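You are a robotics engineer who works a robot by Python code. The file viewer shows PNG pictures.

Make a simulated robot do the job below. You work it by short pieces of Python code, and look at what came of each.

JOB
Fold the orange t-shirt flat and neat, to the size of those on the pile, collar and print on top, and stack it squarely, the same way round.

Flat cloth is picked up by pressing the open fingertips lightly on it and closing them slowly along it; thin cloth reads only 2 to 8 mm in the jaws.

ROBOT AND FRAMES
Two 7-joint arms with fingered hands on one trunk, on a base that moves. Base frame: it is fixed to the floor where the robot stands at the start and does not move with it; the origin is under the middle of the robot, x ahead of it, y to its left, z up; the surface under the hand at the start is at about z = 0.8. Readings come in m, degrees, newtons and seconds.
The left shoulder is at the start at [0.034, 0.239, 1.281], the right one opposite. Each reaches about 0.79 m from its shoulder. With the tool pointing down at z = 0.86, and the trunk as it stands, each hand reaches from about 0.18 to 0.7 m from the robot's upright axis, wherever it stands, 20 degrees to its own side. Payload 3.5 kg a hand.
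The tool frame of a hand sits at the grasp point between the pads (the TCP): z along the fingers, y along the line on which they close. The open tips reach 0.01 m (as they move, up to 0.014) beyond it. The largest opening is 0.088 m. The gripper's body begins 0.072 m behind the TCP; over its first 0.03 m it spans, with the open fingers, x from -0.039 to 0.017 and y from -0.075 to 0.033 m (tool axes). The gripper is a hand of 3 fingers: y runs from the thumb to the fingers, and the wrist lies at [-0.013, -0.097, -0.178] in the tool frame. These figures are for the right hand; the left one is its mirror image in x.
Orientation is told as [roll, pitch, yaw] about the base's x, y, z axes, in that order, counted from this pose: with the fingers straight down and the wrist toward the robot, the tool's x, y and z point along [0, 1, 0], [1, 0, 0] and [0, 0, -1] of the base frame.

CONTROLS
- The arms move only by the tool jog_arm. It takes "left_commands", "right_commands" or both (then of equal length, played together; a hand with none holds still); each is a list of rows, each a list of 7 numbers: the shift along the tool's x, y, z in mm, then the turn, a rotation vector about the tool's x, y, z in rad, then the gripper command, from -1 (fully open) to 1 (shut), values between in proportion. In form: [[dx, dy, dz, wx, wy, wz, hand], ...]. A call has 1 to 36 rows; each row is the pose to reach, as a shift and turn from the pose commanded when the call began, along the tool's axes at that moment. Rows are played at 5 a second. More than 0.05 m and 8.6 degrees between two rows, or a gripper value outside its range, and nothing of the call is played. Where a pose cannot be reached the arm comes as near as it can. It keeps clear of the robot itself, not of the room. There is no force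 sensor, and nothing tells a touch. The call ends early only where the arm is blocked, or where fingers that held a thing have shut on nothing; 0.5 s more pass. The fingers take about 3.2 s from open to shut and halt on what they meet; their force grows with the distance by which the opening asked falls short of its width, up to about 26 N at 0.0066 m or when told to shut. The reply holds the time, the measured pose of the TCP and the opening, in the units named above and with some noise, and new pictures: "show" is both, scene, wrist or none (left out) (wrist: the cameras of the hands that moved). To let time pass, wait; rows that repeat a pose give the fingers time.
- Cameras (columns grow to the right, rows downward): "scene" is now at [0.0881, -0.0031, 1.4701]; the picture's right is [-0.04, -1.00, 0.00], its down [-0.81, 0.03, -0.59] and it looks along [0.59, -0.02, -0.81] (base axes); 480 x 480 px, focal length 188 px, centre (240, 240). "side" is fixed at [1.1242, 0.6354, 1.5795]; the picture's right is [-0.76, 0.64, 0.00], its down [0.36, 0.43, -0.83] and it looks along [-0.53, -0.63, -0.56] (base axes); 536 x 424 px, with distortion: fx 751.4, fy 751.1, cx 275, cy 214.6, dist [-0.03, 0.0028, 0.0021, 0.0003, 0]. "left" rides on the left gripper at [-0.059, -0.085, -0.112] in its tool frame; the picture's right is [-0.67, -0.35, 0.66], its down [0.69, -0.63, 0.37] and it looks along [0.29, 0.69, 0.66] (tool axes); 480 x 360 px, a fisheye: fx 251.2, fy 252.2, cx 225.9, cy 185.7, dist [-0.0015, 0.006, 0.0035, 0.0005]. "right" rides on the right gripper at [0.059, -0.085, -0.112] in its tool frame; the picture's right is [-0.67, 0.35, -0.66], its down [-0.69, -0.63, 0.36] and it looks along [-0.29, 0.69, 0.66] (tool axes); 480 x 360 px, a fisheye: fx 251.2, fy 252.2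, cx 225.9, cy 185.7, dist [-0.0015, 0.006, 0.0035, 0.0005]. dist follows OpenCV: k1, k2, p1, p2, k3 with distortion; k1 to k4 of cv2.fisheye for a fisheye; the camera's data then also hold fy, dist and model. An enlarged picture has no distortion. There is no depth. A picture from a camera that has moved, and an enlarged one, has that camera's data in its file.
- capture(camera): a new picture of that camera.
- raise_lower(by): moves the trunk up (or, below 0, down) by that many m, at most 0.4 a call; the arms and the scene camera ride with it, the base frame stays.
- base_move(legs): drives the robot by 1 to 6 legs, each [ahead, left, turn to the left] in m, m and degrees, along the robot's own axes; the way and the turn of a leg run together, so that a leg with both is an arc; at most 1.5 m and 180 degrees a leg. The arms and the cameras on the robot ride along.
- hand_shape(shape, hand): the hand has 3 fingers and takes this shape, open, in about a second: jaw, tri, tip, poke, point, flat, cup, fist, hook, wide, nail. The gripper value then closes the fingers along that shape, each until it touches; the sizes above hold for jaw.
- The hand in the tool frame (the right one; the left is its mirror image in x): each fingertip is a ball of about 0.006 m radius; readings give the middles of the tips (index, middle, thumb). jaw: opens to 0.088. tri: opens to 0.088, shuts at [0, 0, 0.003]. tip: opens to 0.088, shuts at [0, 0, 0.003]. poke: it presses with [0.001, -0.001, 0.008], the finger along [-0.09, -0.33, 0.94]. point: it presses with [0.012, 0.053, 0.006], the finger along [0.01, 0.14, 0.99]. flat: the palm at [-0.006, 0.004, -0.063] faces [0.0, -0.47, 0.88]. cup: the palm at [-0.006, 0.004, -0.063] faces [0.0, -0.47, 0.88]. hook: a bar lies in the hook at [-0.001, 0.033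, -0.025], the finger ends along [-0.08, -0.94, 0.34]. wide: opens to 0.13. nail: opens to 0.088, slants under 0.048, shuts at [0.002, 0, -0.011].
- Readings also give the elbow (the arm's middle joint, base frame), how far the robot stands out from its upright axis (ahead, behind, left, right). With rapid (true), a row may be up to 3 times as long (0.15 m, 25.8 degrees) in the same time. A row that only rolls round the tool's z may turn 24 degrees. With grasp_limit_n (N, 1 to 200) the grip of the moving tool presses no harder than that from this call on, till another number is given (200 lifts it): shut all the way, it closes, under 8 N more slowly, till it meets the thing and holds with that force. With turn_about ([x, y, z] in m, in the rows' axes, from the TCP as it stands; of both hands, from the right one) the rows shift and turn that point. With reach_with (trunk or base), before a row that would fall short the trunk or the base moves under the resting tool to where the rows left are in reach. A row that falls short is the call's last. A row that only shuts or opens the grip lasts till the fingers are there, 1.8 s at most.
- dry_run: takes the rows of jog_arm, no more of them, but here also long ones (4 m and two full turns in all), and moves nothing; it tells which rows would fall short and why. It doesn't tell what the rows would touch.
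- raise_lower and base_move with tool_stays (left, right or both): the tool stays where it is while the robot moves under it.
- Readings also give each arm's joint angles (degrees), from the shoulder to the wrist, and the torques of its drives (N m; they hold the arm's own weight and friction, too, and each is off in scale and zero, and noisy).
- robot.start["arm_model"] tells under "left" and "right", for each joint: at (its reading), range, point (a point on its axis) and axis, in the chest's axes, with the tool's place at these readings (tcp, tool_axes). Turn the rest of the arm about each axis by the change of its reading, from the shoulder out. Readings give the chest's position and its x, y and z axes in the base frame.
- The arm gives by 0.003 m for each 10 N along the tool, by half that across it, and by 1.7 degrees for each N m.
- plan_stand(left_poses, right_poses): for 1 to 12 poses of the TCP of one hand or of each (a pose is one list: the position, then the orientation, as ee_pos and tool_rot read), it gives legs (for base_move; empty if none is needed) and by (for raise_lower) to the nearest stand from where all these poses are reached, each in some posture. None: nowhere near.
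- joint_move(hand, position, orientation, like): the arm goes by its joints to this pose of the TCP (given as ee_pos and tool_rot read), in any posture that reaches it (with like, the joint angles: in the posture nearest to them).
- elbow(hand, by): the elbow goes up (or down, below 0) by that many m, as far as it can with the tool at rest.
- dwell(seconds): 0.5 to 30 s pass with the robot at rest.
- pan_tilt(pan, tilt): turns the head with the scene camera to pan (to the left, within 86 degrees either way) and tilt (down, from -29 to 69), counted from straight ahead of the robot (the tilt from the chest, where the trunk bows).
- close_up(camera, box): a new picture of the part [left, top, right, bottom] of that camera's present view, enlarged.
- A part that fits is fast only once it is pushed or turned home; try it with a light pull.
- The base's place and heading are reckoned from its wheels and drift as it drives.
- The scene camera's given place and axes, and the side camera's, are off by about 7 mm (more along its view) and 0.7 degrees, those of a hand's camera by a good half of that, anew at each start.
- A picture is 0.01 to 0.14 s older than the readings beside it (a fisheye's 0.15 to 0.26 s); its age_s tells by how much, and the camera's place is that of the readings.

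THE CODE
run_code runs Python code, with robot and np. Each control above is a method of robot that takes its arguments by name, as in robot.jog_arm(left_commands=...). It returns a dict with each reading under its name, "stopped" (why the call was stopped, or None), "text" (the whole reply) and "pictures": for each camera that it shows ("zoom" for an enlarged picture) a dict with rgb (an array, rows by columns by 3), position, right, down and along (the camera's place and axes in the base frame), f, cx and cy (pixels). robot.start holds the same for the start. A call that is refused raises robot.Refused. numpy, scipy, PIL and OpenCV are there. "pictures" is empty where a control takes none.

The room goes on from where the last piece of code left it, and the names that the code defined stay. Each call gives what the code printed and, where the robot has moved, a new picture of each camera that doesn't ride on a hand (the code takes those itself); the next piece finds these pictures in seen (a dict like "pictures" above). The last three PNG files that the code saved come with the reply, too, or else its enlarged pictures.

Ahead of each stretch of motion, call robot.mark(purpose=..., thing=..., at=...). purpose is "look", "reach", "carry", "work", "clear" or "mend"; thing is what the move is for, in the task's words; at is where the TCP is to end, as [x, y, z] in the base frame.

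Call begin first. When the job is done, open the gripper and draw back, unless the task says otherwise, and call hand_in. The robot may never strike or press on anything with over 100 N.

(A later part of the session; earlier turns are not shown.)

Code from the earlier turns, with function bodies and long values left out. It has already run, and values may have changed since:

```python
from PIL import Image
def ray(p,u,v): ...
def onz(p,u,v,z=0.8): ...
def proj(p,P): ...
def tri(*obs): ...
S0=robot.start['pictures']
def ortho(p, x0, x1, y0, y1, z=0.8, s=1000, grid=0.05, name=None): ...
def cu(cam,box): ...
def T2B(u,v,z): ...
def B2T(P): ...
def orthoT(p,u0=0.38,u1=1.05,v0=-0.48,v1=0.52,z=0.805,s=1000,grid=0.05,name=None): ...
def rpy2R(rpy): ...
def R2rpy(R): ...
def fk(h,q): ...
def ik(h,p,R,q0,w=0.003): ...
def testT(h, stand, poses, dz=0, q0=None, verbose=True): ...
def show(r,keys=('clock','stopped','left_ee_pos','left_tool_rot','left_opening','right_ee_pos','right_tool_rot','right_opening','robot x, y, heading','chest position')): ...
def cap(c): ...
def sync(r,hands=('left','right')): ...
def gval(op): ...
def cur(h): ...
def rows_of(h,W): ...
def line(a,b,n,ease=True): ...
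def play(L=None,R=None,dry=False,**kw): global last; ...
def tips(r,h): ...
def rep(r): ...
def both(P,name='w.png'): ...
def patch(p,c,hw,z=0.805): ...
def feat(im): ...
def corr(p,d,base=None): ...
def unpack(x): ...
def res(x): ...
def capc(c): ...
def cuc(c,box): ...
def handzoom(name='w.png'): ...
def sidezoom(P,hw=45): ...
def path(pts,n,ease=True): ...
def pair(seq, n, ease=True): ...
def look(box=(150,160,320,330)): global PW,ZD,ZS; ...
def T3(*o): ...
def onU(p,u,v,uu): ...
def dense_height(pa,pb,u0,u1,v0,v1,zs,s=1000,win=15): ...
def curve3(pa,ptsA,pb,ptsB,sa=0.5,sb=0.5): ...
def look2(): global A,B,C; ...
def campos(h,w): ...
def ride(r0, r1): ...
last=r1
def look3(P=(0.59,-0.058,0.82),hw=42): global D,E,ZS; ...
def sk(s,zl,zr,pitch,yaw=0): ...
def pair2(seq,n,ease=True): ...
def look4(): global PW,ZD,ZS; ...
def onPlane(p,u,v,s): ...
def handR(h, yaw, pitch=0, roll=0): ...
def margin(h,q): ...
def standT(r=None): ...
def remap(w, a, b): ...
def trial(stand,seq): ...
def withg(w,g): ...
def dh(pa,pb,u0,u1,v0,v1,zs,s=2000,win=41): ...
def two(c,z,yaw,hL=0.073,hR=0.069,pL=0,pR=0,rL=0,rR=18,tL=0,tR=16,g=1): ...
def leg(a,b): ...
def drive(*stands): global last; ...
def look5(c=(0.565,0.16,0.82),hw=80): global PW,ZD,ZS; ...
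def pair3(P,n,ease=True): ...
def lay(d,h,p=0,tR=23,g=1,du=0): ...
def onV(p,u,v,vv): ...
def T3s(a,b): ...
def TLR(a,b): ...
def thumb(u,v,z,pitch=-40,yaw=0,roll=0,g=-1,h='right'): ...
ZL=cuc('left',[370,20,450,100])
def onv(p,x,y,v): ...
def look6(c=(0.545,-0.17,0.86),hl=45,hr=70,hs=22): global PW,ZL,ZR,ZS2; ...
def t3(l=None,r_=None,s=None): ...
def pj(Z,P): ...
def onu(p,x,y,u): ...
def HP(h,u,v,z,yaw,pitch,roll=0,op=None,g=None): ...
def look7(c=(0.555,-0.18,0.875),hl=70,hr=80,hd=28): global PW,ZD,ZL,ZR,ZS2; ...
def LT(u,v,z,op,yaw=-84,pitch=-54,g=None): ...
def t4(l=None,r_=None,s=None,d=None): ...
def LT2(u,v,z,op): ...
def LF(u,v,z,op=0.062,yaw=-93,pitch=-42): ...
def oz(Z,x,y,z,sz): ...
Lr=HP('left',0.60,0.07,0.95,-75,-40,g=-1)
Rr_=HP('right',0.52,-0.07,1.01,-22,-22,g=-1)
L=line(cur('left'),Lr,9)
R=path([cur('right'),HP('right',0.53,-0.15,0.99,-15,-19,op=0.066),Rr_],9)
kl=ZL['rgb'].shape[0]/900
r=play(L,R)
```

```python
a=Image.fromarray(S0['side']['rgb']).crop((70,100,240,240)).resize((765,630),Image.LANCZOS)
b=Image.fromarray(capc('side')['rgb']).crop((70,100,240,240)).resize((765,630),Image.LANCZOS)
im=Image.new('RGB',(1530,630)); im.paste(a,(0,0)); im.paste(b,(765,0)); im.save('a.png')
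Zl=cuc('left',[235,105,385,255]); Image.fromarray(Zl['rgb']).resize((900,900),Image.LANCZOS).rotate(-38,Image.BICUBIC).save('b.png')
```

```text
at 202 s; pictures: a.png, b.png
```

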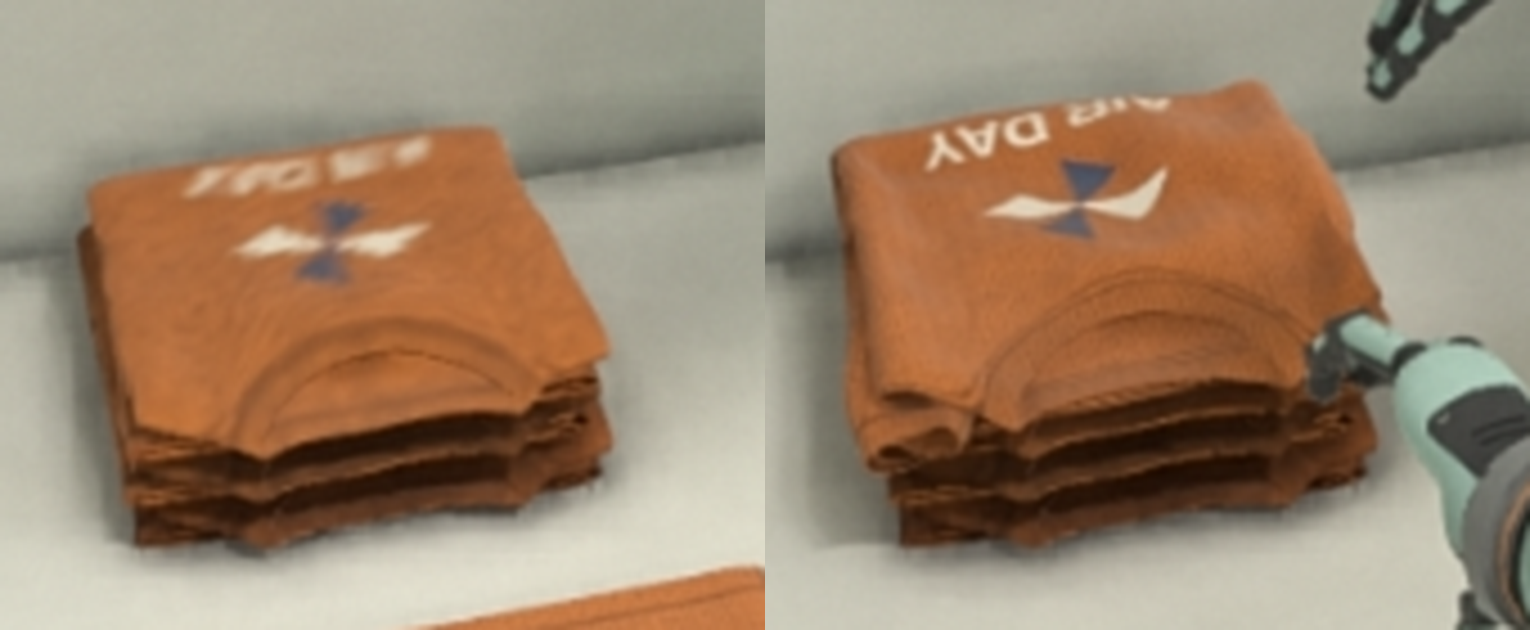

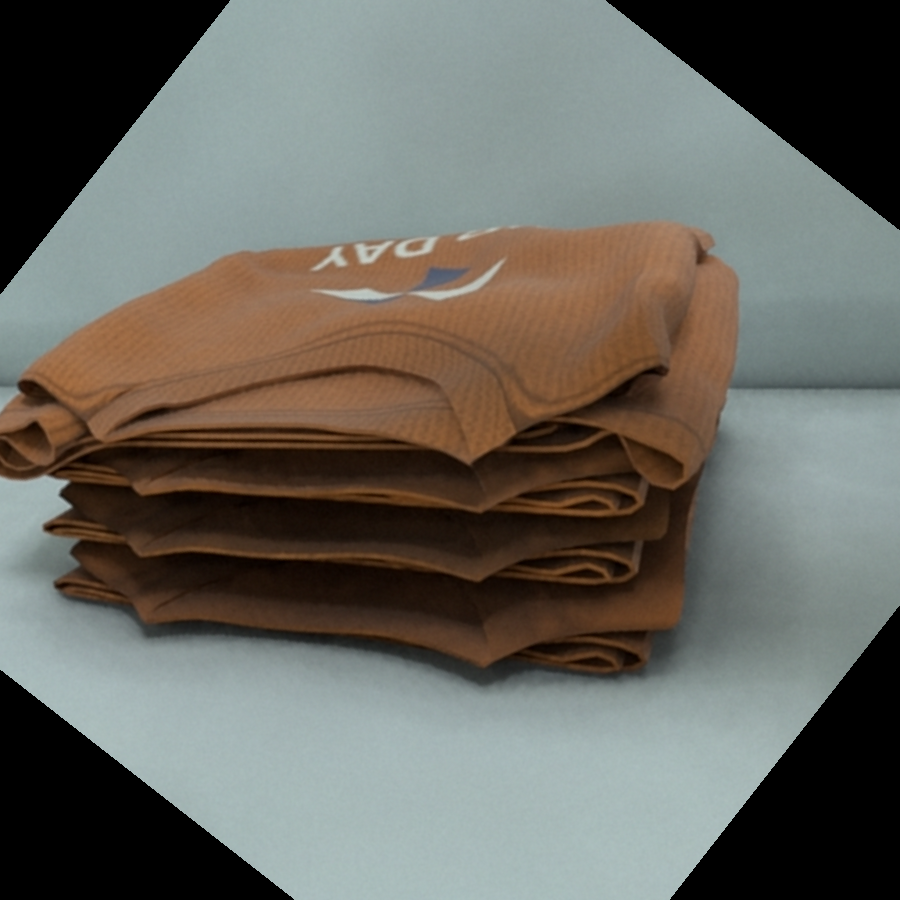

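Request:
hand_in()

```text
Handed in.
```

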